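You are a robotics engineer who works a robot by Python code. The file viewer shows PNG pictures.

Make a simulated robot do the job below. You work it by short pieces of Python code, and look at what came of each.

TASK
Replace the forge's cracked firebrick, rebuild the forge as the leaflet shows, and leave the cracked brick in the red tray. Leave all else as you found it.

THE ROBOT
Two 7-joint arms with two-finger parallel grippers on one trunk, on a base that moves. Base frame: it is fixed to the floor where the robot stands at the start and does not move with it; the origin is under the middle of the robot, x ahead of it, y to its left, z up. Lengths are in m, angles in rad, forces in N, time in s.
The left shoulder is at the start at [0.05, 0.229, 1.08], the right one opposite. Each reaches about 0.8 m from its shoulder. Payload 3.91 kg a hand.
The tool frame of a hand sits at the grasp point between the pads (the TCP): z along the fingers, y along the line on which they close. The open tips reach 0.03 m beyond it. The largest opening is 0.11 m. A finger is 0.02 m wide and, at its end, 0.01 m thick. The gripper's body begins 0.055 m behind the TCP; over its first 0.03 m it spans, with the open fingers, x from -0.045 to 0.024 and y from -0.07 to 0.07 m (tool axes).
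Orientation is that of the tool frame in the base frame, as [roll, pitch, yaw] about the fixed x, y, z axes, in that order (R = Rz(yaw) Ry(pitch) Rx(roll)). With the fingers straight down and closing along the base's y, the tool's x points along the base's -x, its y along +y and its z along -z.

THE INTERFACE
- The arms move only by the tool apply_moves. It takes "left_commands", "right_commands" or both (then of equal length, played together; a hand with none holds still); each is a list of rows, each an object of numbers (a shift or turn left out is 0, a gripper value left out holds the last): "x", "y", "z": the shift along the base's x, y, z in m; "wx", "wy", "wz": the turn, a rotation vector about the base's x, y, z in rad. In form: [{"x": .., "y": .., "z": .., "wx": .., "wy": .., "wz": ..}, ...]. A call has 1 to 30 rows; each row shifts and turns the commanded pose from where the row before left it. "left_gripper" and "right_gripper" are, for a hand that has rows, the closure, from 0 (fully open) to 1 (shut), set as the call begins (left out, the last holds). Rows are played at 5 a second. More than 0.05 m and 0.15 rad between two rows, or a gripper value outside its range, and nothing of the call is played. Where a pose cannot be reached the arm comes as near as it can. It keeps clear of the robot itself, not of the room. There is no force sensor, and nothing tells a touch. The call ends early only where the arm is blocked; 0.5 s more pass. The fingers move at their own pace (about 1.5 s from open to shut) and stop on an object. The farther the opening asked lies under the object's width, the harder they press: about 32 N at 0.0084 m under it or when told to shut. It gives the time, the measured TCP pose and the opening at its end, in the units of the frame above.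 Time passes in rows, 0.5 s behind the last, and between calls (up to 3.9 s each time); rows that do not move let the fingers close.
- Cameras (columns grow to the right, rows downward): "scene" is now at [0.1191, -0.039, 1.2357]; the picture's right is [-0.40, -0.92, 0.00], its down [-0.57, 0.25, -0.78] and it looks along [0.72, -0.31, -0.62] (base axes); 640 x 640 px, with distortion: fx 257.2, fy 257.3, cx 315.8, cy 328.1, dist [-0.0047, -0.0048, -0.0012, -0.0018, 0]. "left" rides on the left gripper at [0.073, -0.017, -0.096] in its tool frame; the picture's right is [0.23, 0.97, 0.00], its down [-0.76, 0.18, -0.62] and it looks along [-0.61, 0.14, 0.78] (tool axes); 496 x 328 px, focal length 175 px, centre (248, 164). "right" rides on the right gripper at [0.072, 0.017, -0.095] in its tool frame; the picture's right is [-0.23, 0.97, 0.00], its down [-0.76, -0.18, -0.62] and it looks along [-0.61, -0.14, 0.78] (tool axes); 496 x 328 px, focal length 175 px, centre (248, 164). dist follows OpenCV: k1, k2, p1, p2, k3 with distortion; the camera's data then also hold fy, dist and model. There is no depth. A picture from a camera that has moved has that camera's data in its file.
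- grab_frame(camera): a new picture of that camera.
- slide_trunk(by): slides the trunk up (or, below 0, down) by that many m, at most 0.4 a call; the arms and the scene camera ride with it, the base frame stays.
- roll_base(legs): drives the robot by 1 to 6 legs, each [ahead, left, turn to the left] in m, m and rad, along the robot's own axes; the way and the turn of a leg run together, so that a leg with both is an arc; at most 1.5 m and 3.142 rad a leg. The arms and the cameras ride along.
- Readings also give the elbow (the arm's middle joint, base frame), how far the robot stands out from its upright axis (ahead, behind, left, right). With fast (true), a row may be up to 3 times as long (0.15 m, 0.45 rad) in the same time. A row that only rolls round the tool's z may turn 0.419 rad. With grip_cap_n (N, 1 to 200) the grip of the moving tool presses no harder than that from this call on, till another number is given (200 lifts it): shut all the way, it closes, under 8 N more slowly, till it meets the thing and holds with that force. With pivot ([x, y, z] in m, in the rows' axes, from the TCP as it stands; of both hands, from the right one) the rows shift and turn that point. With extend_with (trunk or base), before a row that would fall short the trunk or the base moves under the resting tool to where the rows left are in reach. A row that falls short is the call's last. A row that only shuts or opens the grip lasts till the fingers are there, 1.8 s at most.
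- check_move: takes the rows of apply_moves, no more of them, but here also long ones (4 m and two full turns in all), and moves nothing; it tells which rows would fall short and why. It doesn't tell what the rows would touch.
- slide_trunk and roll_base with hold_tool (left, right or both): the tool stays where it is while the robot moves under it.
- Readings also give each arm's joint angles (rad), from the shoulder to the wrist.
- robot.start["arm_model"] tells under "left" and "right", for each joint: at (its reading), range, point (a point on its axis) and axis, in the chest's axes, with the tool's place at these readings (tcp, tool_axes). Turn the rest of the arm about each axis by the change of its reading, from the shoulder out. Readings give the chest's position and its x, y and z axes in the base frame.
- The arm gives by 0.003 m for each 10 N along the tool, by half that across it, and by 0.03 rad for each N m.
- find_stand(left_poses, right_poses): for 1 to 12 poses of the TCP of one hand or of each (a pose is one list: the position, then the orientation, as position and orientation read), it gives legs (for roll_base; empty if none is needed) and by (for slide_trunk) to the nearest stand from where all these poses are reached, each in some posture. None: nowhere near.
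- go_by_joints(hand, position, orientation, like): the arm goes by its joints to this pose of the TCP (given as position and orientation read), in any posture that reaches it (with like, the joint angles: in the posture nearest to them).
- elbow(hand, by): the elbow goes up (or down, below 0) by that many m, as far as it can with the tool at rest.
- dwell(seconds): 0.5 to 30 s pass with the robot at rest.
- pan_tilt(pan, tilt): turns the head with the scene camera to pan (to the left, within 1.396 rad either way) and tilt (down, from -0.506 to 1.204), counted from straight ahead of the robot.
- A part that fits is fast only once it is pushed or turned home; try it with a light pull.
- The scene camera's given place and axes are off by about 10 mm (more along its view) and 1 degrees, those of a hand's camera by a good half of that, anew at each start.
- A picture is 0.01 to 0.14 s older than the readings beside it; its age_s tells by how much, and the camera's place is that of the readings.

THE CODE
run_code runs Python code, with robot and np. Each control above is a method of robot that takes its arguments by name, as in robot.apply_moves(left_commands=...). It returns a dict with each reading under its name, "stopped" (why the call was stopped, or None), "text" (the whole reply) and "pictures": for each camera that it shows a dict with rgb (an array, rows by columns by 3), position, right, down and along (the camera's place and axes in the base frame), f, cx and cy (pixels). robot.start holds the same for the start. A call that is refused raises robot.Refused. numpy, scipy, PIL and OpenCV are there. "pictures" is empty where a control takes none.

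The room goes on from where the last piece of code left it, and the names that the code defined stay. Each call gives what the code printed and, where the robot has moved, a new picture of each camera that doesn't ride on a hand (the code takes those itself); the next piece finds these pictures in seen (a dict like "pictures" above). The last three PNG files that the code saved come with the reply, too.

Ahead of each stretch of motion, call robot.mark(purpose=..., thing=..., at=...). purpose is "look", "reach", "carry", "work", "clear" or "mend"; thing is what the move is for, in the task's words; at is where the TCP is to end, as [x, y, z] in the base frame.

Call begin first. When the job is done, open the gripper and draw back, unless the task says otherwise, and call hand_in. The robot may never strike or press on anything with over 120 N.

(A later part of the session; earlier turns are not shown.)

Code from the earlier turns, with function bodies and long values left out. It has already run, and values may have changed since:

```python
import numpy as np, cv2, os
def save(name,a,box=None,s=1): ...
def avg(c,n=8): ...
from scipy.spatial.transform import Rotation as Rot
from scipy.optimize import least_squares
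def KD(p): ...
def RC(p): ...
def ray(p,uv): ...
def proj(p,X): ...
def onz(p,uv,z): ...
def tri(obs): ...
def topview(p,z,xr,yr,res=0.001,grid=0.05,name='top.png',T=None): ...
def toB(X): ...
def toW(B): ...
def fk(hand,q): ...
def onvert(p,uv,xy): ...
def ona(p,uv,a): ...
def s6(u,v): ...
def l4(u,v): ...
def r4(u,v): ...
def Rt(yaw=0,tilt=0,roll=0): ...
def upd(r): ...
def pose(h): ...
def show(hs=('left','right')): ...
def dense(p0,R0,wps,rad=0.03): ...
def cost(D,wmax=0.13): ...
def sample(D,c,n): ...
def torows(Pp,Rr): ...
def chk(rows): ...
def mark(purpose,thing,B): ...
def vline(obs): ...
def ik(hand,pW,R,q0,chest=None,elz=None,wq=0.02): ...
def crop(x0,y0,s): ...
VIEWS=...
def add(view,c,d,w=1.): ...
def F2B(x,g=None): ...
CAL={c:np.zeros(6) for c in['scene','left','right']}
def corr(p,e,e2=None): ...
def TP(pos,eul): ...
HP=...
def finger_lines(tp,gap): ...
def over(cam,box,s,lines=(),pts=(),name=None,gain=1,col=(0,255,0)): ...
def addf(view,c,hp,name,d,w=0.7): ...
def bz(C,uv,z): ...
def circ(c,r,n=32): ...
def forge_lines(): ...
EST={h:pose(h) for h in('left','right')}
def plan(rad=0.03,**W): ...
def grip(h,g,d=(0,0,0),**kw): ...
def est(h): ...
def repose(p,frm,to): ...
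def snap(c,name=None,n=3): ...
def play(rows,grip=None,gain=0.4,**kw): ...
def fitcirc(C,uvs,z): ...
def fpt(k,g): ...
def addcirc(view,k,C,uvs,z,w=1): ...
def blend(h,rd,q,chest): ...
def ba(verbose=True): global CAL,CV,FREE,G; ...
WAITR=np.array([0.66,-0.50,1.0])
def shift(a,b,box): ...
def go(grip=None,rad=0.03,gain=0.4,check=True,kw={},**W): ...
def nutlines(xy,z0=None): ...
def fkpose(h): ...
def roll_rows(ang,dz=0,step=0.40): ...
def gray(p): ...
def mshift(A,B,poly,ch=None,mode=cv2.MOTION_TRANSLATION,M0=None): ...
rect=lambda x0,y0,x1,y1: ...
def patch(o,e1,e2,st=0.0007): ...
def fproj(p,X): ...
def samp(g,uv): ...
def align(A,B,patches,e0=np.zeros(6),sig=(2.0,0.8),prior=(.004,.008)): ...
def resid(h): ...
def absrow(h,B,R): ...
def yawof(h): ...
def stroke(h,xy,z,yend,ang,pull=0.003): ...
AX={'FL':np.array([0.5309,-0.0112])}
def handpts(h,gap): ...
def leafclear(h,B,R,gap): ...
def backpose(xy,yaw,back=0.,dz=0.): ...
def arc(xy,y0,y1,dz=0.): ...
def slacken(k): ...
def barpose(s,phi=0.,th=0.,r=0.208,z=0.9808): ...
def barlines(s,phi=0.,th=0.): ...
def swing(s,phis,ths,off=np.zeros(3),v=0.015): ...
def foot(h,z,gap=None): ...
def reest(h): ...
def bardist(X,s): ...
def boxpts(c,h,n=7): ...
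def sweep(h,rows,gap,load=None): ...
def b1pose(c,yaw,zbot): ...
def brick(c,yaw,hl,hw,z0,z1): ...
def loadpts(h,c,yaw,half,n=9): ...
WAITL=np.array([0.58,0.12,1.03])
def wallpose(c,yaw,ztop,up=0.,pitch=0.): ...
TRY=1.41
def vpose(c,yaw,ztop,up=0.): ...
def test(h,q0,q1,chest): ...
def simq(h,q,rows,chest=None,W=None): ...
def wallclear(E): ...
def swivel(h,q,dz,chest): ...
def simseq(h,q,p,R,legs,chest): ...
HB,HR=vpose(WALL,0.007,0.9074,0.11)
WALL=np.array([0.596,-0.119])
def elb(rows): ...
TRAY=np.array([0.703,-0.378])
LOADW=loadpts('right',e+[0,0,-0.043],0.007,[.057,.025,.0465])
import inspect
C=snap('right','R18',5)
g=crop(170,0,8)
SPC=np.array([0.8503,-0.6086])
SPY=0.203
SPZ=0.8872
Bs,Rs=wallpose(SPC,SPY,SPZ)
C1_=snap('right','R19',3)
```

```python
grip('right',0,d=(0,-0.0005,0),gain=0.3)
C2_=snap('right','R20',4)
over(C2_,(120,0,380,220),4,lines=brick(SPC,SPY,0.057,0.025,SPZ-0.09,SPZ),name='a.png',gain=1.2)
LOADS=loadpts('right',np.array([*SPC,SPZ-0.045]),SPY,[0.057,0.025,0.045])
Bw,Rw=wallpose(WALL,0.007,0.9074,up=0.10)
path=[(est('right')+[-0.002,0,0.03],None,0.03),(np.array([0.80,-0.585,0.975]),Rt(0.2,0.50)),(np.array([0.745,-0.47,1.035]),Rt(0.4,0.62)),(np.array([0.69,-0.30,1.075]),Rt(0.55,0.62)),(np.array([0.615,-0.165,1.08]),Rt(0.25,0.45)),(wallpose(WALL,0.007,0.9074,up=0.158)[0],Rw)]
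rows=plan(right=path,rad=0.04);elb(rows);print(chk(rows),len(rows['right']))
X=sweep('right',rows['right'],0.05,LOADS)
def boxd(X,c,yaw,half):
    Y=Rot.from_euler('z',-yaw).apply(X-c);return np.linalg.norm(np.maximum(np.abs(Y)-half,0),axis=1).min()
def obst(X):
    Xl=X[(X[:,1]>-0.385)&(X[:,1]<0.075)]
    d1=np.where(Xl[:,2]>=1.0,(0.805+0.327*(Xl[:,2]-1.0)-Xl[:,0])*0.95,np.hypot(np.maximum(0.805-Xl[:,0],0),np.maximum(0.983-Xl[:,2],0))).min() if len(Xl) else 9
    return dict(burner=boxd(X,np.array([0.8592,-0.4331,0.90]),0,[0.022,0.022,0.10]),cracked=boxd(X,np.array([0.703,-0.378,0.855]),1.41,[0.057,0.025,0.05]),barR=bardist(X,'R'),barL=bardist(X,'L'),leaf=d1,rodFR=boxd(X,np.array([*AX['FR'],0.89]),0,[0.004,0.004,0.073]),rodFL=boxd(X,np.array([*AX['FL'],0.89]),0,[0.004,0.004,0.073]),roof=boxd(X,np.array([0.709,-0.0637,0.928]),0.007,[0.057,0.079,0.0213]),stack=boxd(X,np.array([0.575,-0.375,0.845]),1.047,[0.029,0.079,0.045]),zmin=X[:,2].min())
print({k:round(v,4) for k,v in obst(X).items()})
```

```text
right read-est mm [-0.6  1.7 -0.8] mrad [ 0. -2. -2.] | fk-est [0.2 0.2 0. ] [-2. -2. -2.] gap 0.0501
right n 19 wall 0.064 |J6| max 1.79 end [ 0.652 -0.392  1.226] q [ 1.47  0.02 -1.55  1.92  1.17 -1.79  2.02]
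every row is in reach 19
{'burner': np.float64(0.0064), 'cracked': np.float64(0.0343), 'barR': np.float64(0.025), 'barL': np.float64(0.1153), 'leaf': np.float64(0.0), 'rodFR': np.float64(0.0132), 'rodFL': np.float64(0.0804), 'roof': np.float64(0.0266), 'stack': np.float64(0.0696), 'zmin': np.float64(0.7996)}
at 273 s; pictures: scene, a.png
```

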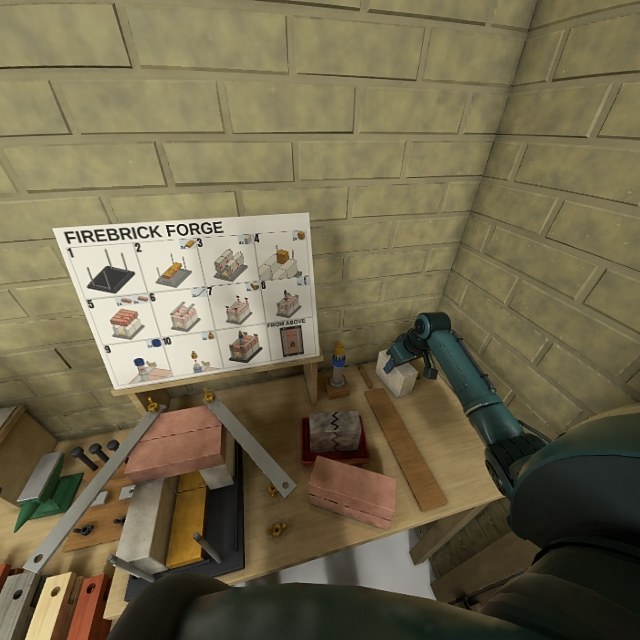

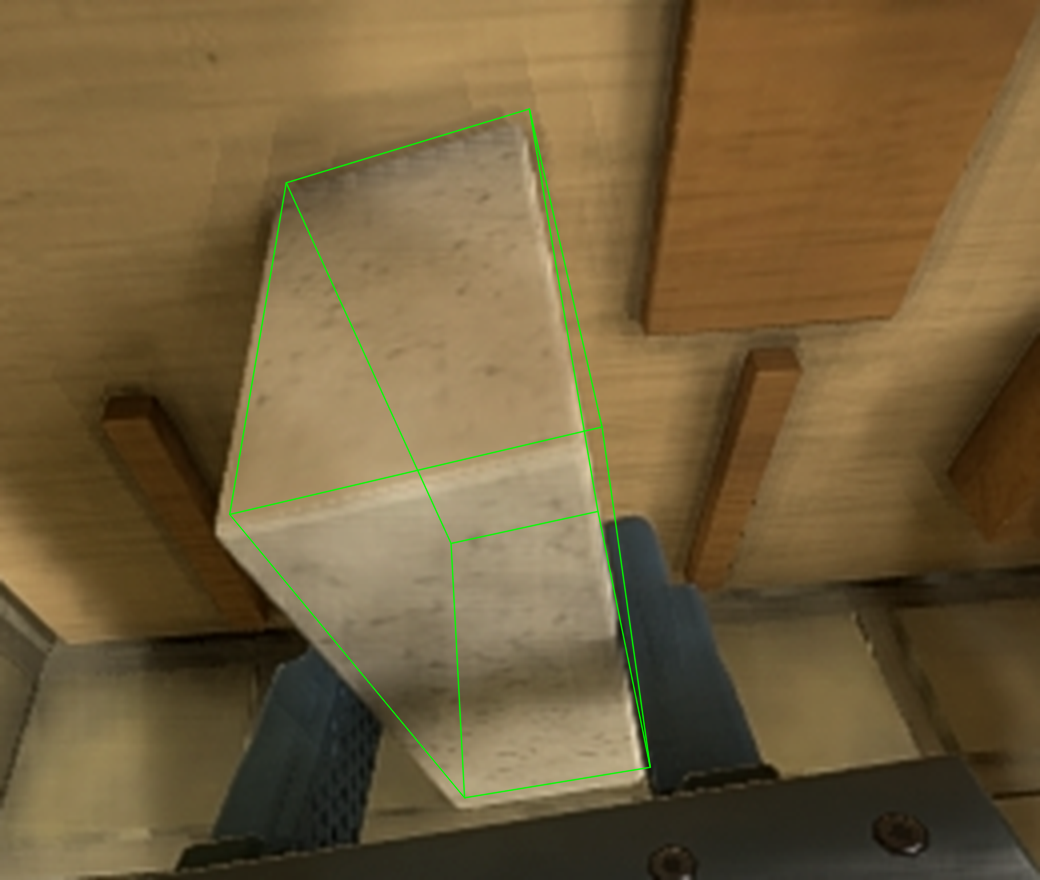

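```python
for k in ['R14','R15','R16','R17','R18','R19','R20']:
    (p_,R_e),gp=HP[k];Ck=CV[k]
    print(k,(R_e.inv().apply(np.array(Ck['position'])-p_)*1e3).round(2),R_e.inv().apply(Ck['along']).round(4),R_e.inv().apply(Ck['right']).round(4))
path=[(est('right')+[-0.002,0,0.03],None,0.03),(np.array([0.775,-0.585,0.975]),Rt(0.25,0.52)),(np.array([0.70,-0.48,1.04]),Rt(0.45,0.62)),(np.array([0.645,-0.31,1.075]),Rt(0.55,0.60)),(np.array([0.60,-0.165,1.08]),Rt(0.25,0.45)),(wallpose(WALL,0.007,0.9074,up=0.160)[0],Rw)]
rows=plan(right=path,rad=0.04);elb(rows);print(chk(rows),len(rows['right']))
X=sweep('right',rows['right'],0.05,LOADS)
print({k:round(float(v),4) for k,v in obst(X).items()})
```

```text
R14 [  82.57   22.73 -103.26] [-0.6086 -0.1418  0.7807] [-0.2336  0.9723 -0.0054]
R15 [  82.57   22.73 -103.36] [-0.6084 -0.1423  0.7808] [-0.2339  0.9722 -0.0051]
R16 [  80.14   21.17 -103.73] [-0.6091 -0.1387  0.7808] [-0.2331  0.9724 -0.0091]
R17 [  82.53   22.2  -103.46] [-0.6065 -0.1427  0.7821] [-0.2346  0.9721 -0.0046]
R18 [  82.53   22.2  -103.46] [-0.6065 -0.1427  0.7821] [-0.2346  0.9721 -0.0046]
R19 [  83.14   21.83 -104.54] [-0.6087 -0.1418  0.7806] [-0.2356  0.9718 -0.0072]
R20 [  81.54   21.07 -104.84] [-0.608  -0.1402  0.7814] [-0.2328  0.9725 -0.0067]
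right n 19 wall 0.046 |J6| max 1.79 end [ 0.652 -0.392  1.228] q [ 1.47  0.02 -1.54  1.92  1.17 -1.79  2.02]
right hand would fall short: row 11 (row 11: joint 4 at its end (1 is at the shoulder); short by 0.01 m and 0.0 rad; another posture of the arm reaches the last pose; with extend_with the robot looks for a place from which the rows are in reach) 19
{'burner': 0.0423, 'cracked': 0.0451, 'barR': 0.0246, 'barL': 0.1157, 'leaf': 0.0474, 'rodFR': 0.0152, 'rodFL': 0.0807, 'roof': 0.0286, 'stack': 0.0616, 'zmin': 0.7997}
at 273 s; pictures: scene
```

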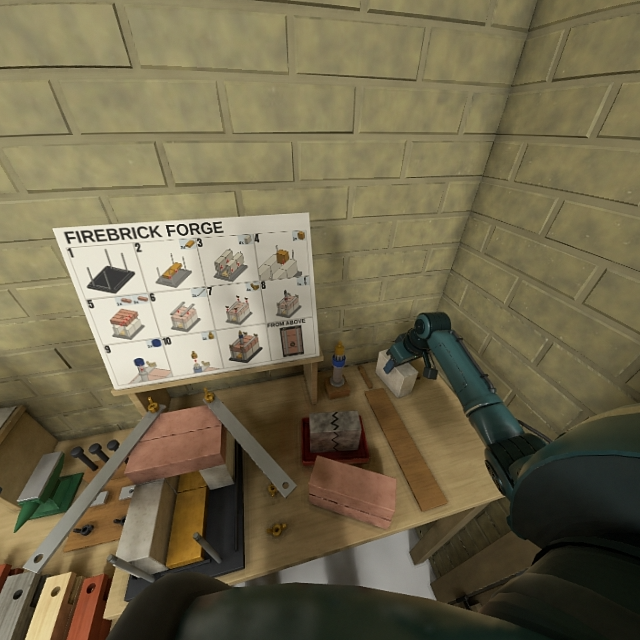

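```python
r=robot.grab_frame(camera='right');print([k for k in r]);p=r['pictures']['right'];print({k:v for k,v in p.items() if k!='rgb'})
for nm,(p_,R_e) in dict(read=pose('right'),fk=fkpose('right'),est=EST['right']).items():
    print(nm,(R_e.inv().apply(np.array(p['position'])-p_)*1e3).round(2),R_e.inv().apply(p['along']).round(4))
for h in('left','right'):
    L=[]
    for k,((p_,R_e),gp) in HP.items():
        if k in CV and VIEWS[k][0]==h:
            Ck=CV[k];L.append([*(R_e.inv().apply(np.array(Ck['position'])-p_)*1e3),*R_e.inv().apply(Ck['along']),*R_e.inv().apply(Ck['right'])]);print(k,np.round(L[-1],3))
print(CAL)
```

```text
['stopped', 'text', 'taken', 'pictures']
{'position': array([ 0.6281, -0.7306,  0.9503]), 'right': array([0.184 , 0.9798, 0.078 ]), 'down': array([ 0.5076, -0.1627,  0.8461]), 'along': array([ 0.8418, -0.1161, -0.5273]), 'f': 175.3, 'cx': 248.0, 'cy': 164.0, 'age_s': 0.022}
read [ 70.84  16.11 -96.32] [-0.6065 -0.1406  0.7826]
fk [ 71.61  17.62 -95.76] [-0.6068 -0.1398  0.7825]
est [ 71.46  17.78 -95.66] [-0.6075 -0.1417  0.7817]
L0 [ 76.009 -14.346 -99.982  -0.606   0.141   0.783   0.221   0.975  -0.004]
L2 [  77.14   -14.116 -100.234   -0.605    0.146    0.783    0.226    0.974   -0.006]
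L3 [ 77.445 -15.239 -99.515  -0.606   0.145   0.782   0.225   0.974  -0.006]
L5 [ 75.99  -13.686 -99.313  -0.605   0.146   0.782   0.225   0.974  -0.008]
L6 [ 76.103 -15.413 -99.542  -0.605   0.146   0.783   0.225   0.974  -0.008]
L7 [  77.227  -13.369 -100.253   -0.606    0.144    0.782    0.223    0.975   -0.006]
L8 [ 76.479 -14.819 -98.847  -0.606   0.144   0.782   0.226   0.974  -0.005]
L9 [ 78.141 -15.294 -98.87   -0.606   0.146   0.782   0.225   0.974  -0.007]
L10 [ 76.424 -14.936 -98.307  -0.606   0.145   0.782   0.225   0.974  -0.006]
L11 [ 77.187 -14.579 -98.853  -0.606   0.145   0.782   0.226   0.974  -0.005]
L12 [  77.497  -14.829 -100.808   -0.608    0.142    0.781    0.224    0.974   -0.003]
L13 [ 77.74  -15.18  -99.666  -0.606   0.147   0.782   0.225   0.974  -0.009]
L14 [  78.048  -14.367 -100.654   -0.605    0.144    0.783    0.224    0.975   -0.007]
L15 [  77.65   -15.744 -100.015   -0.606    0.143    0.783    0.224    0.975   -0.005]
L16 [ 77.214 -16.209 -99.853  -0.606   0.146   0.782   0.226   0.974  -0.007]
L17 [  76.364  -13.756 -100.248   -0.604    0.145    0.784    0.225    0.974   -0.007]
L18 [  76.528  -15.803 -100.347   -0.604    0.144    0.784    0.224    0.974   -0.006]
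L19 [ 77.306 -15.972 -99.701  -0.607   0.146   0.781   0.226   0.974  -0.006]
L20 [ 78.156 -15.02  -99.377  -0.606   0.144   0.782   0.223   0.975  -0.007]
L21 [  76.02   -14.95  -101.371   -0.605    0.145    0.783    0.225    0.974   -0.007]
R0 [  82.368   23.051 -103.38    -0.608   -0.141    0.781   -0.234    0.972   -0.007]
R2 [  82.865   22.804 -103.528   -0.608   -0.142    0.781   -0.234    0.972   -0.006]
R3 [  82.113   22.285 -102.637   -0.608   -0.141    0.781   -0.233    0.973   -0.006]
R4 [  80.678   21.744 -101.868   -0.609   -0.14     0.78    -0.235    0.972   -0.009]
R5 [  80.905   22.118 -103.844   -0.609   -0.141    0.781   -0.234    0.972   -0.006]
R6 [  83.327   22.063 -103.263   -0.608   -0.139    0.782   -0.234    0.972   -0.009]
R7 [  81.446   21.937 -102.812   -0.608   -0.142    0.781   -0.236    0.972   -0.007]
R7b [  81.069   21.704 -102.836   -0.609   -0.142    0.78    -0.236    0.972   -0.007]
R8 [  82.409   22.429 -103.762   -0.608   -0.142    0.781   -0.233    0.972   -0.004]
R9 [  81.201   22.698 -104.278   -0.608   -0.142    0.781   -0.235    0.972   -0.007]
R10 [  81.229   22.61  -104.318   -0.609   -0.142    0.781   -0.235    0.972   -0.007]
R11 [  81.937   23.417 -103.951   -0.608   -0.14     0.781   -0.233    0.972   -0.007]
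R12 [  81.271   21.645 -103.108   -0.608   -0.141    0.781   -0.234    0.972   -0.007]
R13 [  82.333   23.103 -103.57    -0.609   -0.14     0.781   -0.233    0.972   -0.008]
R14 [  82.571   22.726 -103.259   -0.609   -0.142    0.781   -0.234    0.972   -0.005]
R15 [  82.568   22.732 -103.359   -0.608   -0.142    0.781   -0.234    0.972   -0.005]
R16 [  80.144   21.174 -103.728   -0.609   -0.139    0.781   -0.233    0.972   -0.009]
R17 [  82.527   22.196 -103.46    -0.607   -0.143    0.782   -0.235    0.972   -0.005]
R18 [  82.527   22.196 -103.46    -0.607   -0.143    0.782   -0.235    0.972   -0.005]
R19 [  83.142   21.829 -104.539   -0.609   -0.142    0.781   -0.236    0.972   -0.007]
R20 [  81.539   21.068 -104.838   -0.608   -0.14     0.781   -0.233    0.973   -0.007]
{'scene': array([-0.0037,  0.0001,  0.0039,  0.0178, -0.0023, -0.0051]), 'left': array([ 0.0031, -0.0003, -0.0059,  0.0002,  0.0041,  0.0062]), 'right': array([ 0.0024, -0.0037, -0.0138, -0.0019,  0.0007,  0.0097])}
at 273 s; pictures: none, as the robot has not moved
```

```python
MOUNT={}
for h in('left','right'):
    Ps=[];Rs_=[]
    for k,((p_,R_e),gp) in HP.items():
        if k in CV and VIEWS[k][0]==h:
            Ck=CV[k];Ps.append(R_e.inv().apply(np.array(Ck['position'])-p_));Rs_.append(R_e.inv().as_matrix()@np.array([Ck['right'],Ck['down'],Ck['along']]).T)
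    MOUNT[h]=(np.mean(Ps,0),Rot.from_matrix(np.array(Rs_)).mean());print(h,MOUNT[h][0])
def mount(p,h,T):
    q=dict(p);q['position']=T[0]+T[1].apply(MOUNT[h][0]);M_=(T[1]*MOUNT[h][1]).as_matrix();q['right'],q['down'],q['along']=M_.T;return q
for k,(T_,gp) in HP.items():
    if k in CV: CV[k]=mount(CV[k],VIEWS[k][0],T_)
_snap0=snap
def snap(c,name=None,n=3):
    q=_snap0(c,name,n)
    if c!='scene':
        q=mount(q,c,EST[c])
        if name: CV[name]=q
    return q
over(CV['R20'],(160,20,300,215),5.5,name='a.png',gain=1.2,lines=brick(SPC,SPY,0.057,0.025,SPZ-0.09,SPZ))
over(CV['R15'],(160,20,300,215),5.5,name='b.png',gain=1.4,lines=brick(WALL,0.007,0.057,0.025,0.8174,0.9074))
for pth in [[(0.785,-0.585,0.975,0.25,0.50),(0.715,-0.48,1.03,0.45,0.55),(0.66,-0.31,1.065,0.55,0.55),(0.605,-0.17,1.08,0.25,0.42)],
            [(0.785,-0.585,0.97,0.25,0.50),(0.72,-0.47,1.02,0.5,0.60),(0.665,-0.31,1.06,0.6,0.55),(0.605,-0.17,1.08,0.25,0.42)]]:
    path=[(est('right')+[-0.002,0,0.03],None,0.03)]+[(np.array(w[:3]),Rt(*w[3:])) for w in pth]+[(wallpose(WALL,0.007,0.9074,up=0.160)[0],Rw)]
    rows=plan(right=path,rad=0.04);elb(rows);print(chk(rows),len(rows['right']))
    X=sweep('right',rows['right'],0.05,LOADS)
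    print({k:round(float(v),4) for k,v in obst(X).items()})
```

```text
left [ 0.077  -0.0149 -0.0998]
right [ 0.0819  0.0223 -0.1035]
right n 19 wall 0.049 |J6| max 1.79 end [ 0.652 -0.392  1.228] q [ 1.47  0.02 -1.54  1.92  1.17 -1.79  2.02]
every row is in reach 19
{'burner': 0.035, 'cracked': 0.0369, 'barR': 0.0202, 'barL': 0.1157, 'leaf': 0.0386, 'rodFR': 0.0152, 'rodFL': 0.0807, 'roof': 0.0286, 'stack': 0.0566, 'zmin': 0.7996}
right n 19 wall 0.061 |J6| max 1.79 end [ 0.652 -0.392  1.228] q [ 1.47  0.02 -1.54  1.92  1.17 -1.79  2.02]
every row is in reach 19
{'burner': 0.0281, 'cracked': 0.0242, 'barR': 0.0175, 'barL': 0.1157, 'leaf': 0.0288, 'rodFR': 0.0152, 'rodFL': 0.0807, 'roof': 0.0286, 'stack': 0.0486, 'zmin': 0.7996}
at 273 s; pictures: scene, a.png, b.png
```

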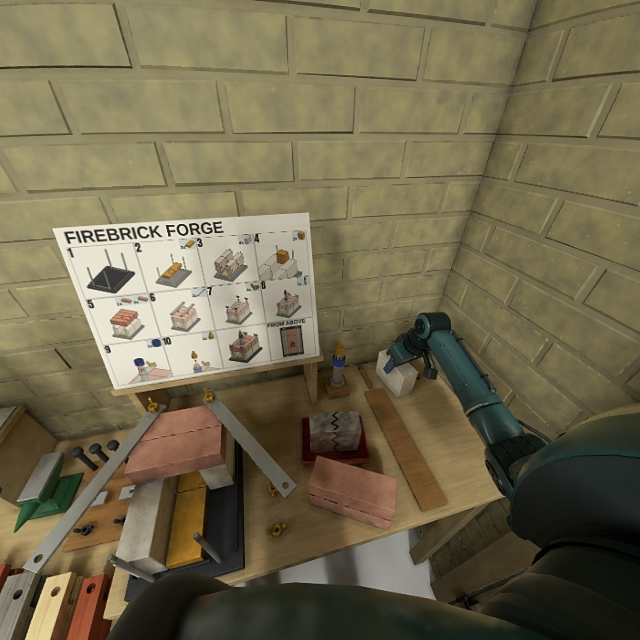

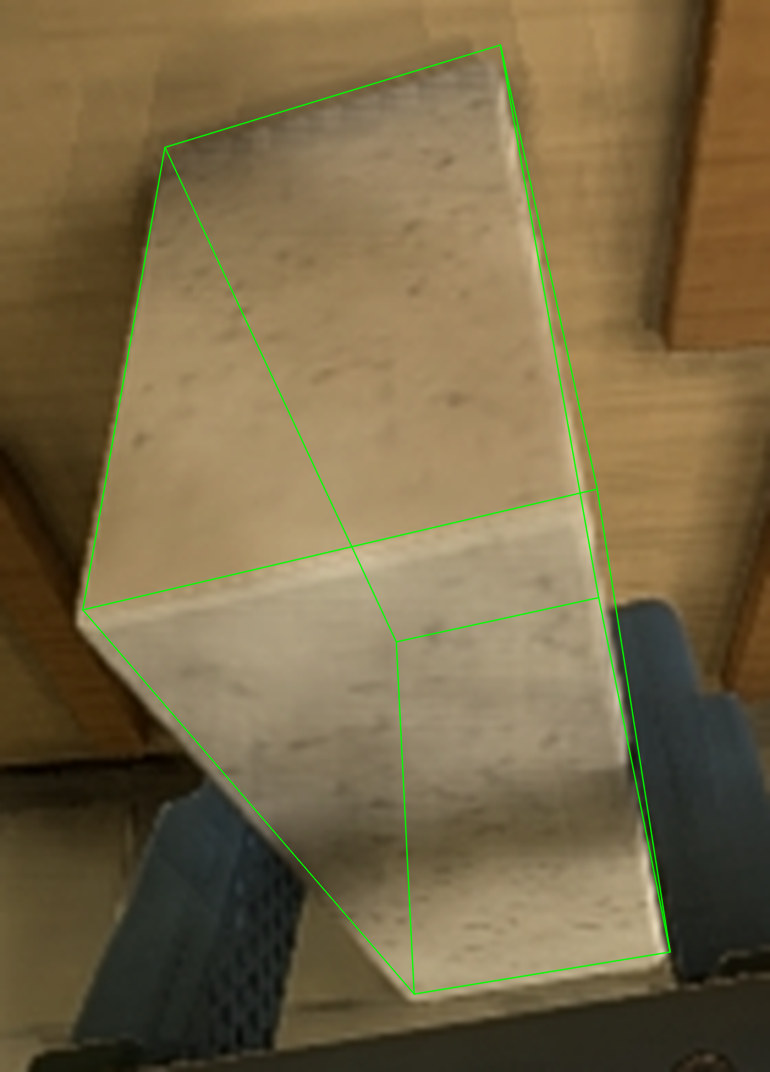

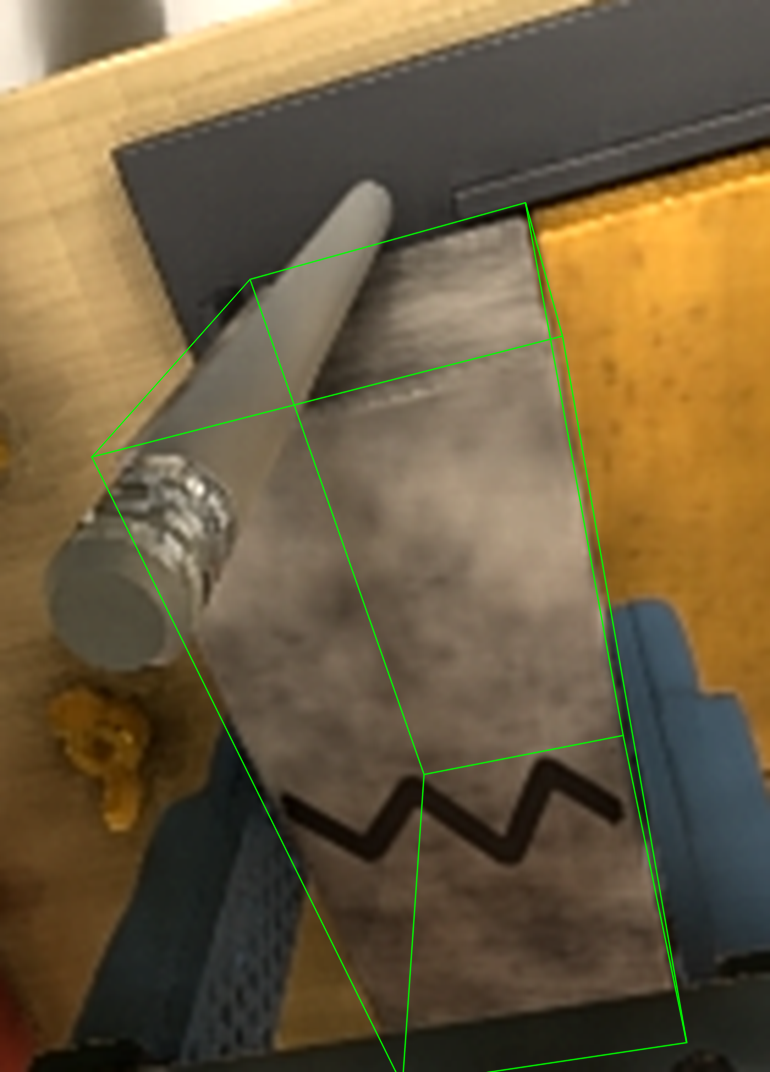

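```python
pth=[(0.785,-0.585,0.975,0.25,0.50),(0.715,-0.48,1.032,0.45,0.55),(0.66,-0.31,1.07,0.55,0.55),(0.605,-0.17,1.082,0.25,0.42)]
path=[(est('right')+[-0.002,0,0.03],None,0.025)]+[(np.array(w[:3]),Rt(*w[3:]),0.04) for w in pth]+[(wallpose(WALL,0.007,0.9074,up=0.158)[0],Rw,0.03)]
mark('carry','spare firebrick',wallpose(WALL,0.007,0.905)[0])
go(right=path,rad=0.04,gain=0.6)
C=snap('right','R21',4)
over(C,(110,0,400,220),4,name='a.png',gain=1.2,lines=brick(WALL,0.007,0.057,0.025,0.8145,0.9045))
show(['right'])
```

```text
right n 19 wall 0.046 |J6| max 1.79 end [ 0.652 -0.392  1.226] q [ 1.47  0.02 -1.55  1.92  1.17 -1.79  2.02]
  right read-est mm [-0.8 -0.2 -1.9] mrad [-3. -3.  0.] | fk-est [0.  0.5 0.5] [-2. -3.  1.] gap 0.0501
right B [ 0.5902 -0.1192  1.0615] z [ 0.346 -0.001 -0.938] yaw 0.007 gap 0.0501 elbB [ 0.642 -0.386  1.172] q [1.29, 0.003, -1.412, 1.923, 1.016, -1.955, 1.93]
t 276.8 stopped None chest [ 0.2616 -0.2409  1.2586]
at 277 s; pictures: scene, a.png
```

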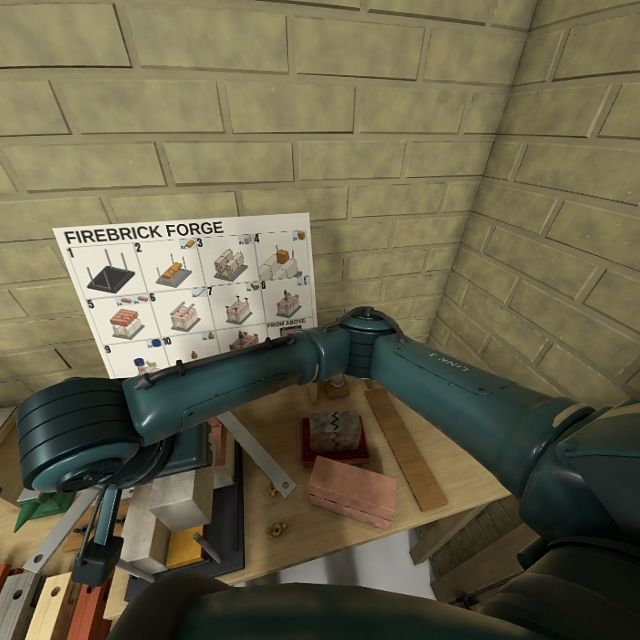

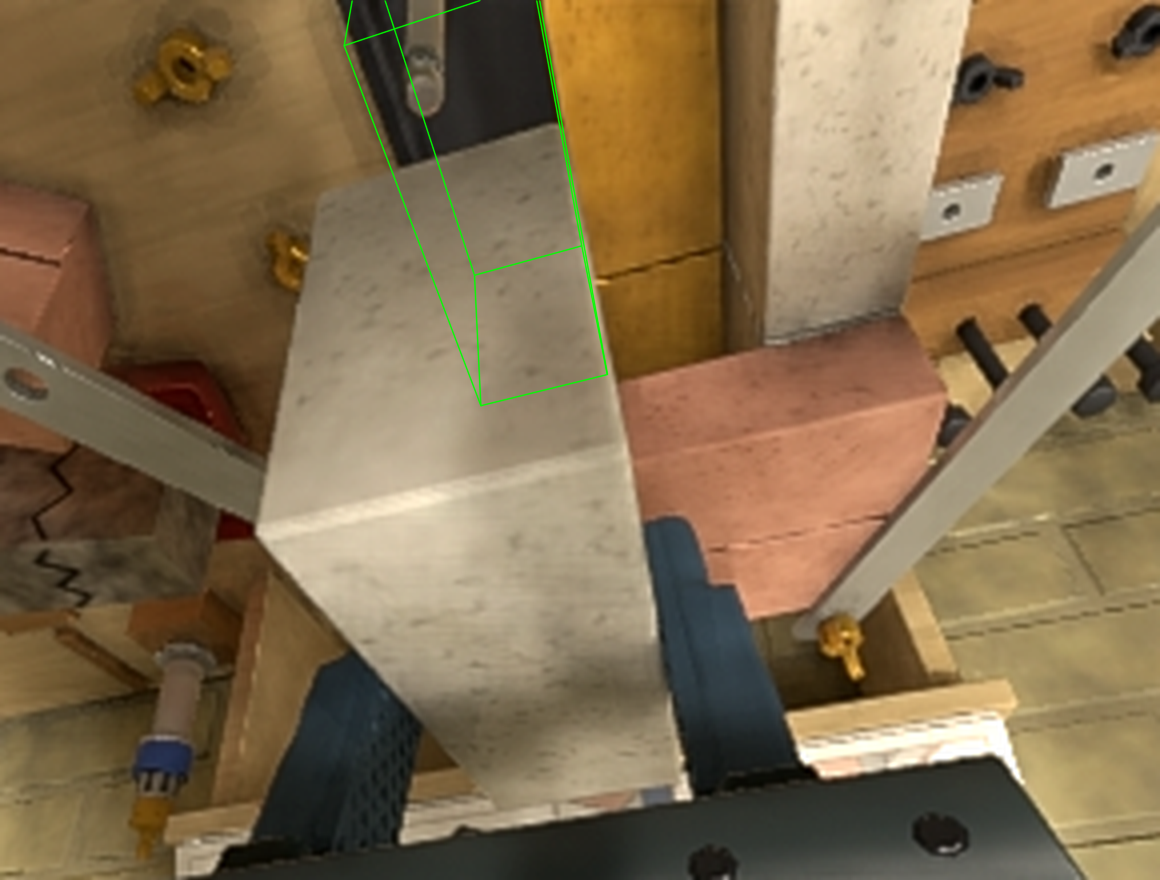

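```python
p_=est('right');print(p_)
cc=p_[:2]+[0.006,0]
over(C,(165,0,295,145),7,name='a.png',gain=1.2,lines=[circ([*AX['FR'],0.963],0.004)] if False else [],pts=[[*AX['FR'],0.963]])
over(C,(165,110,295,210),8,name='b.png',gain=1.2)
over(C,(250,60,370,170),8,name='c.png',gain=1.2,lines=brick((0.709,-0.0637),0.007,0.057,0.079,0.9074,0.9493))
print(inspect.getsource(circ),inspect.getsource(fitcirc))
```

```text
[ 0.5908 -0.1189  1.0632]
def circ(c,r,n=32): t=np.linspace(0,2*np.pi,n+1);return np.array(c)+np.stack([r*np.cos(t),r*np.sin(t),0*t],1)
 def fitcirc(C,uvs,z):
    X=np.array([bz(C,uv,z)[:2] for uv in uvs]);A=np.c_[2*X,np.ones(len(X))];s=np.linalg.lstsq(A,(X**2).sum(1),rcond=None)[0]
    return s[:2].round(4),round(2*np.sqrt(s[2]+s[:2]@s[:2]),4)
at 277 s; pictures: a.png, b.png, c.png
```

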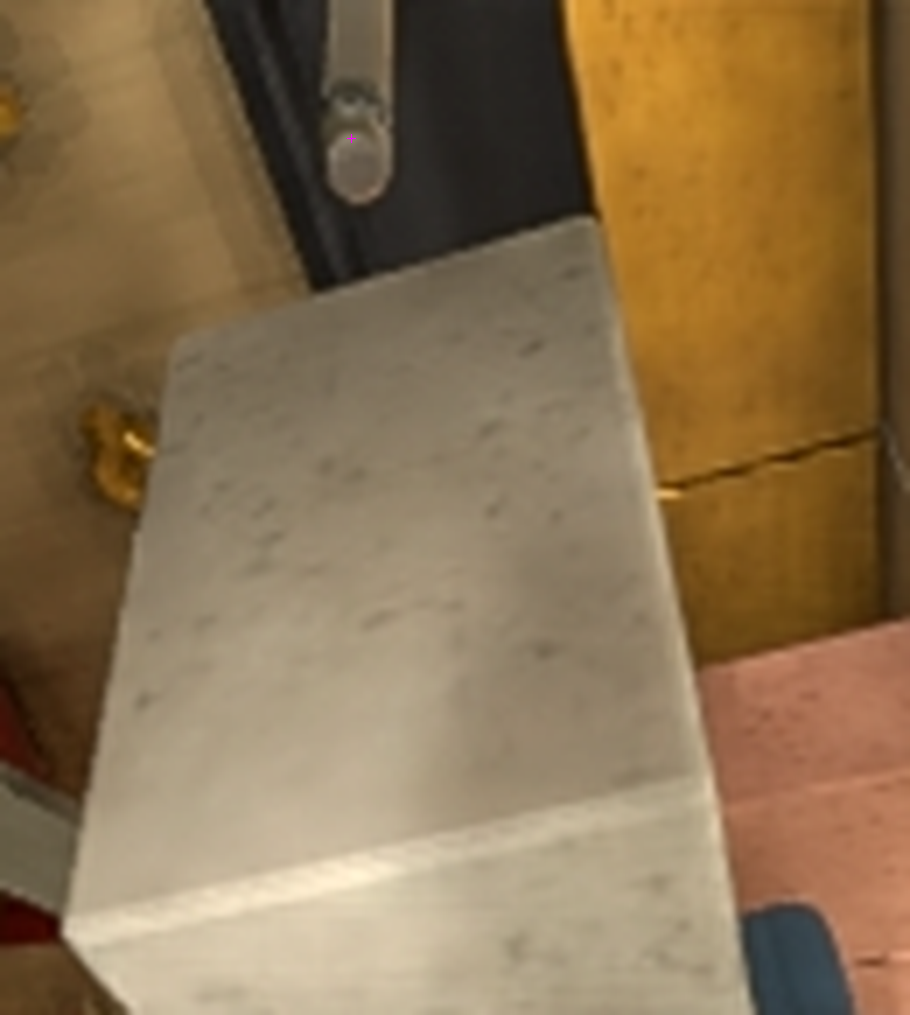

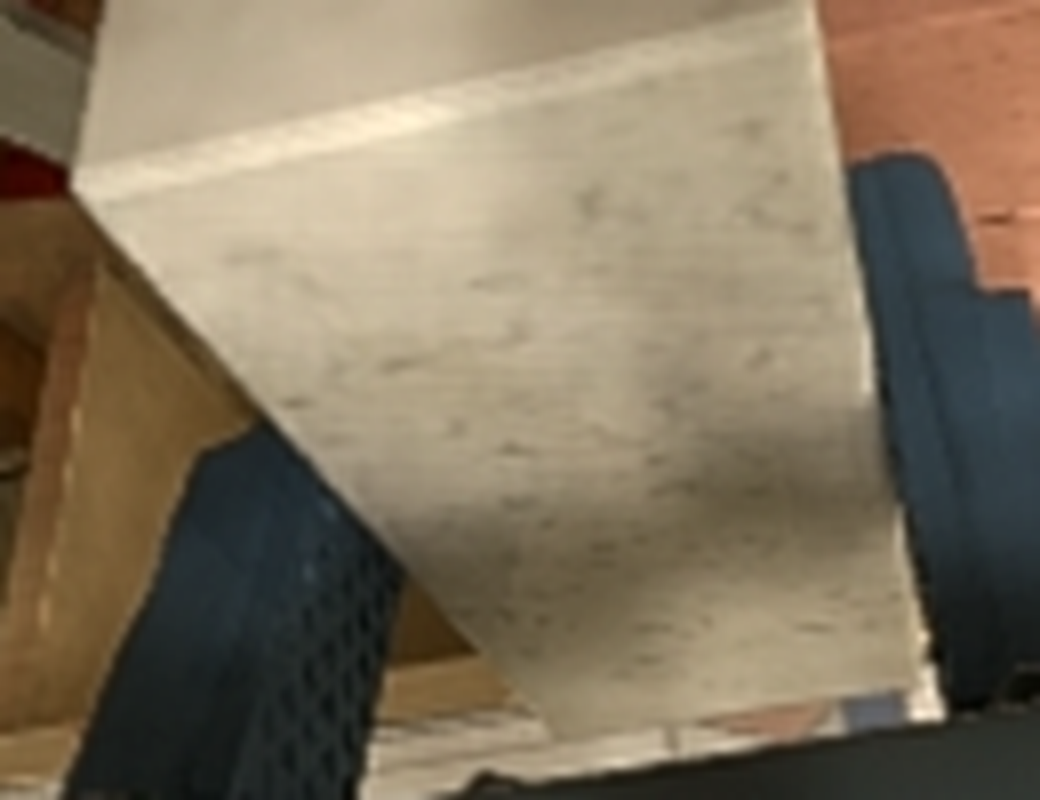

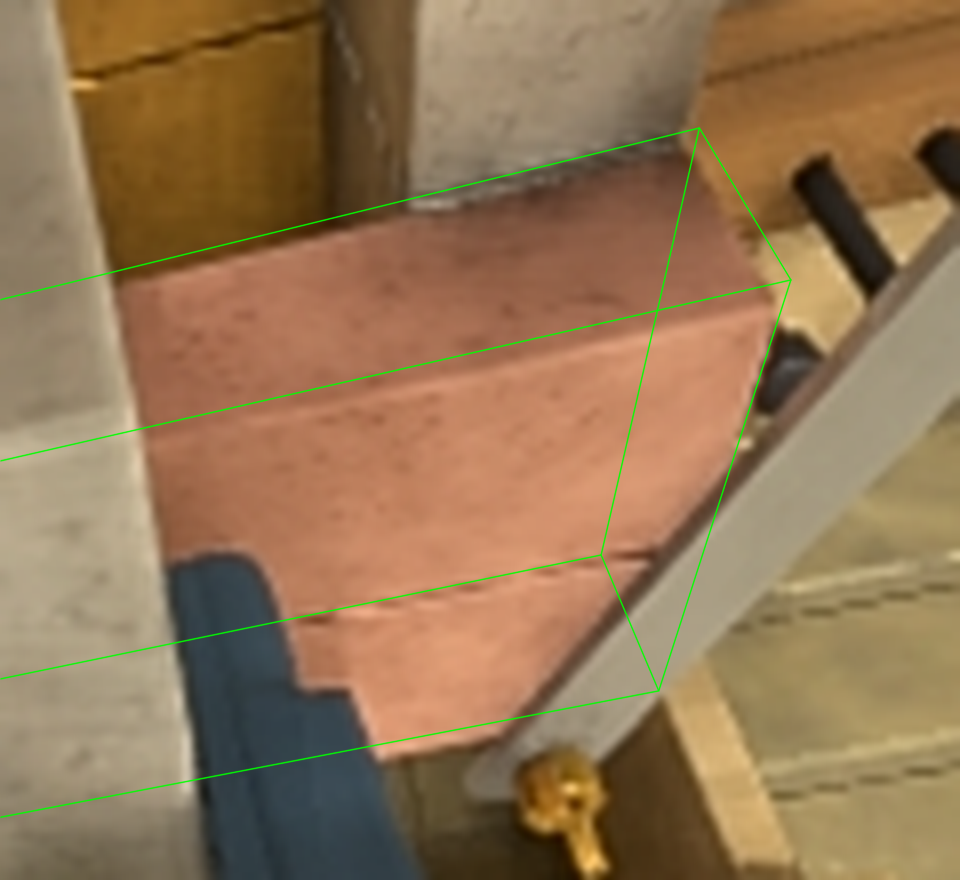

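```python
fa=crop(165,0,7);fb=crop(165,110,8);fc=crop(250,60,8)
obs=[(fa(60,935),(-1,-1,1)),(fa(712,787),(-1,1,1)),(fa(172,342),(-1,-1,-1)),(fa(597,213),(-1,1,-1)),(fb(935,686),(1,1,1)),(fb(555,742),(1,-1,1))]
def fitbox(C,obs,half,x0):
    def f(x):
        X=Rot.from_rotvec(x[3:]).apply(np.array([o[1] for o in obs])*half)+x[:3]
        return (proj(C,toW(X))-np.array([o[0] for o in obs])).ravel()
    s=least_squares(f,x0,x_scale=0.001);return s.x,s.fun.round(1)
x,res=fitbox(C,obs,np.array([0.0565,0.0246,0.0445]),[0.596,-0.119,1.02,0,0,0]);print(x.round(4),res,'tcp',est('right'))
for z in (0.963,0.965,0.967): print('rod',z,bz(C,fa(359,167),z).round(4))
for z in (0.9475,0.9493):print('roof top edge',[bz(C,u,z).round(4) for u in (fc(150,447),fc(770,305))])
for z in (0.905,0.9074):print('roof bottom edge',[bz(C,u,z).round(4) for u in (fc(125,286),fc(405,216),fc(688,150))])
print('floor edge',[bz(C,u,0.839).round(4) for u in (fa(563,5),fa(597,210))],'floor joint',[bz(C,u,0.839).round(4) for u in (fa(680,490),fa(875,433))])
print('rim',[bz(C,u,0.819).round(4) for u in (fa(252,15),fa(350,265))])
over(C,(0,0,496,328),2.4,name='a.png',gain=1.2)
over(CV['R14'],(150,30,300,130),7,name='b.png',gain=1.5,pts=[[*AX['FR'],0.814],[*AX['FR'],0.963]])
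```

```text
[ 0.5954 -0.1194  1.0238  0.0027 -0.0083  0.0094] [-0.2  0.2  0.1 -0.2  0.1  0.   0.1  0.  -0.6 -0.2  0.5  0.1] tcp [ 0.5908 -0.1189  1.0632]
rod 0.963 [ 0.5344 -0.1205  0.963 ]
rod 0.965 [ 0.5337 -0.1202  0.965 ]
rod 0.967 [ 0.5331 -0.1199  0.967 ]
roof top edge [array([ 0.6586, -0.0901,  0.9475]), array([0.6575, 0.0139, 0.9475])]
roof top edge [array([ 0.6568, -0.0901,  0.9493]), array([0.6558, 0.0128, 0.9493])]
roof bottom edge [array([ 0.6578, -0.0885,  0.905 ]), array([ 0.657 , -0.0356,  0.905 ]), array([0.6573, 0.015 , 0.905 ])]
roof bottom edge [array([ 0.6559, -0.0886,  0.9074]), array([ 0.6551, -0.0363,  0.9074]), array([0.6554, 0.0138, 0.9074])]
floor edge [array([ 0.5615, -0.093 ,  0.839 ]), array([ 0.5941, -0.0933,  0.839 ])] floor joint [array([ 0.6565, -0.0852,  0.839 ]), array([ 0.6549, -0.0375,  0.839 ])]
rim [array([ 0.5546, -0.1513,  0.819 ]), array([ 0.5988, -0.1486,  0.819 ])]
at 277 s; pictures: a.png, b.png
```

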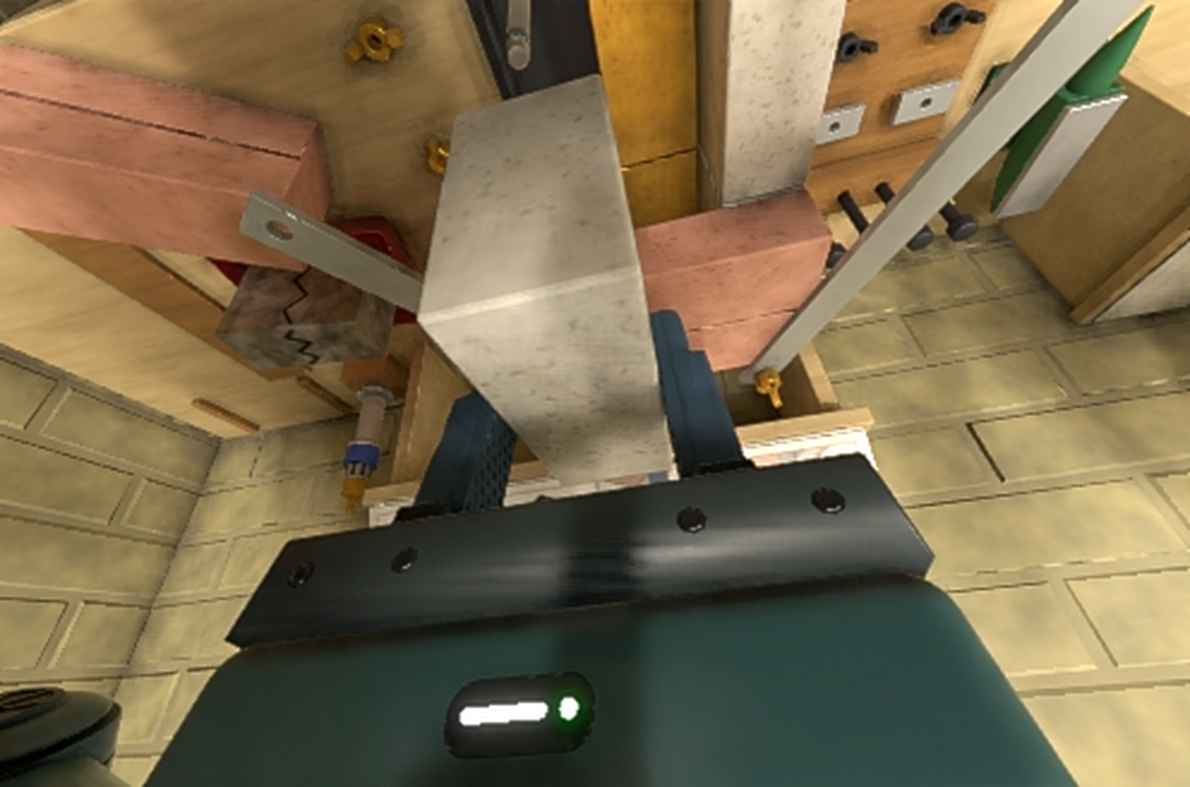

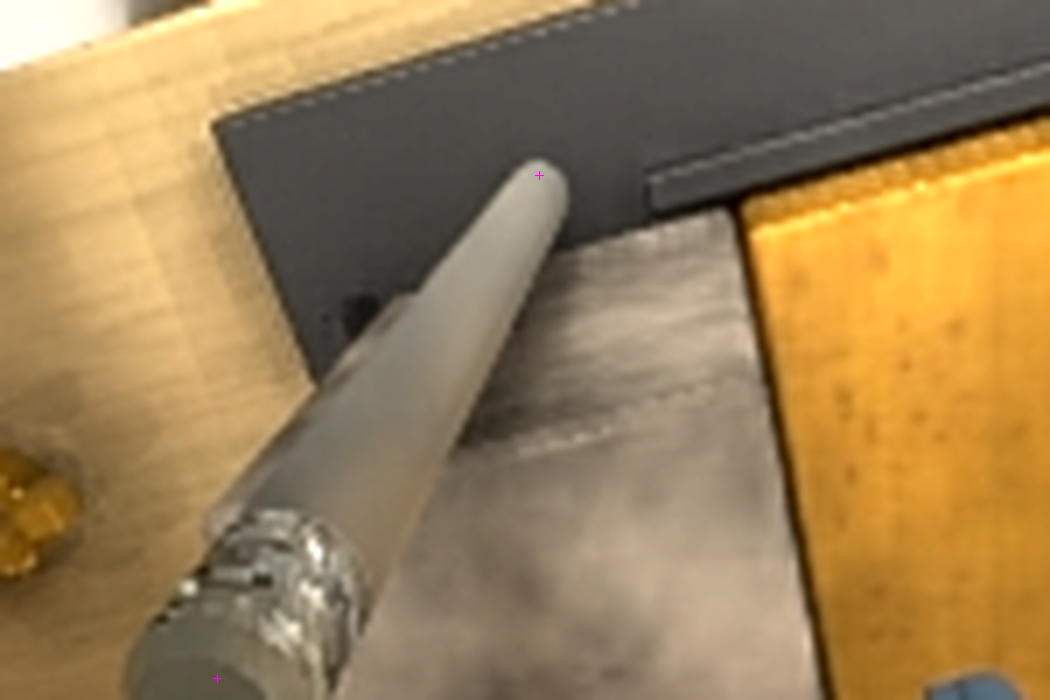

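```python
TGT=np.array([0.5918,-0.1194])
go(right=[(np.array([*TGT,1.0425]),Rw,0.012)],gain=0.4)
C=snap('right','R22',4)
over(C,(165,0,295,145),7,name='a.png',gain=1.2,pts=[[0.5337,-0.1202,0.965]])
print(est('right'),resid('right'))
```

```text
right n 4 wall 0.310 |J6| max 1.79 end [ 0.651 -0.393  1.215] q [ 1.44  0.03 -1.59  1.92  1.12 -1.76  2.02]
  right read-est mm [ 0.9  0.3 -0.2] mrad [-2. -3.  3.] | fk-est [0.4 0.8 0.3] [-0. -3.  2.] gap 0.0501
[ 0.592  -0.1191  1.0425] [0.0004 0.0004 0.    ]
at 278 s; pictures: scene, a.png
```

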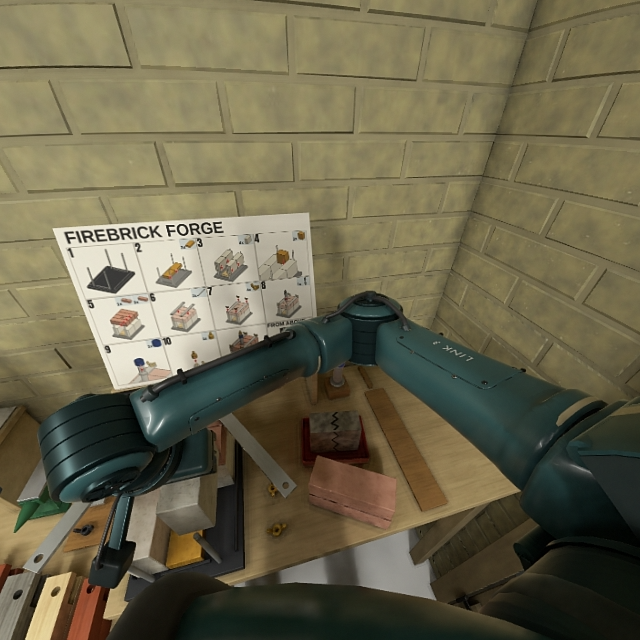

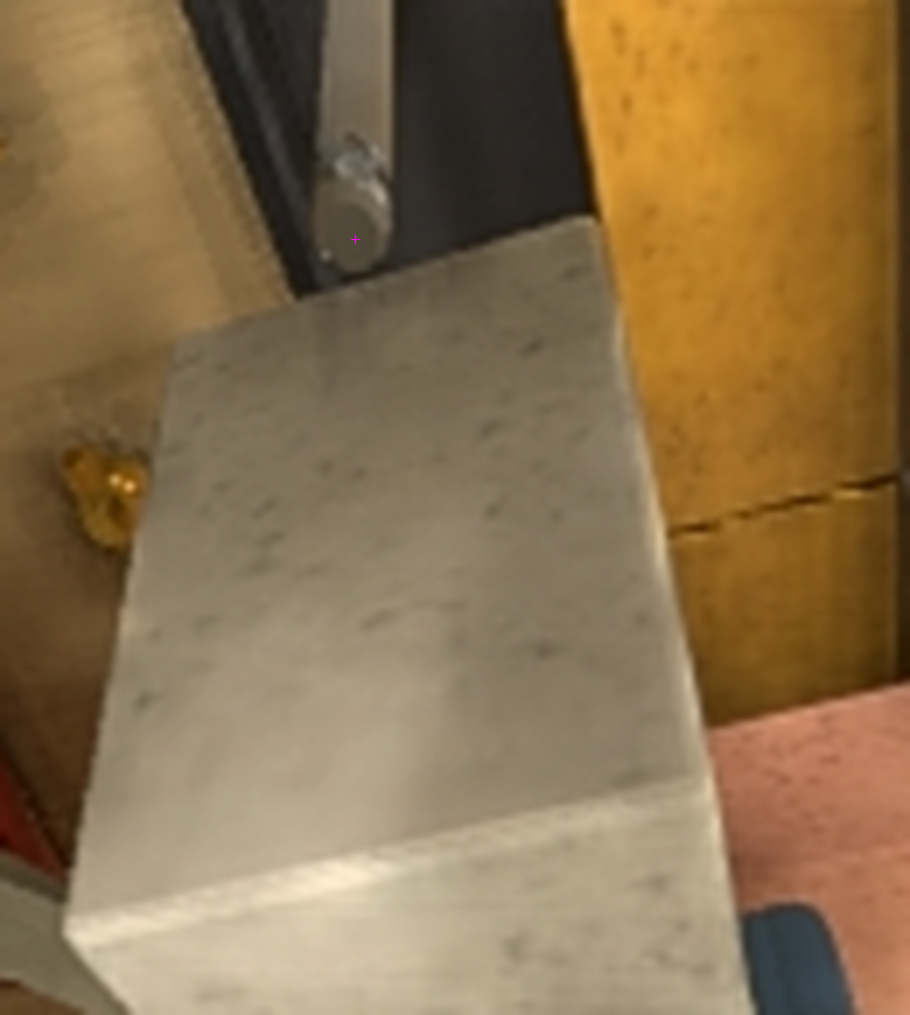

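```python
o=[(CV['R15'],crop(160,20,5.5)(110,612)),(CV['R21'],fa(359,167)),(CV['R22'],fa(355,236))]
try: print(toB(tri(o)[0]),tri(o)[1])
except Exception as e: print(e, toB(tri(o)))
for z in (0.954,0.956,0.958,0.960): print(z,bz(C,fa(365,279),z).round(4))
for z in (0.963,0.965,0.967): print('rod',z,bz(C,fa(355,236),z).round(4),bz(C,fa(365,274),z).round(4))
over(C,(250,70,370,180),8,name='a.png',gain=1.2)
S=snap('scene','S_r2',4);over(S,(130,450,250,590),7,name='b.png',gain=1.3,lines=brick((0.597,-0.1195),0.007,0.057,0.025,0.9548,1.0448))
```

```text
[ 0.5331 -0.1203  0.9648] [array([1.7, 3.2]), array([-0.3, -1. ]), array([-0.3, -0.5])]
0.954 [ 0.5417 -0.1222  0.954 ]
0.956 [ 0.5409 -0.1219  0.956 ]
0.958 [ 0.5401 -0.1216  0.958 ]
0.96 [ 0.5393 -0.1213  0.96  ]
rod 0.963 [ 0.5342 -0.1204  0.963 ] [ 0.5377 -0.1206  0.963 ]
rod 0.965 [ 0.5334 -0.1201  0.965 ] [ 0.5369 -0.1203  0.965 ]
rod 0.967 [ 0.5327 -0.1198  0.967 ] [ 0.5361 -0.12    0.967 ]
at 278 s; pictures: a.png, b.png
```

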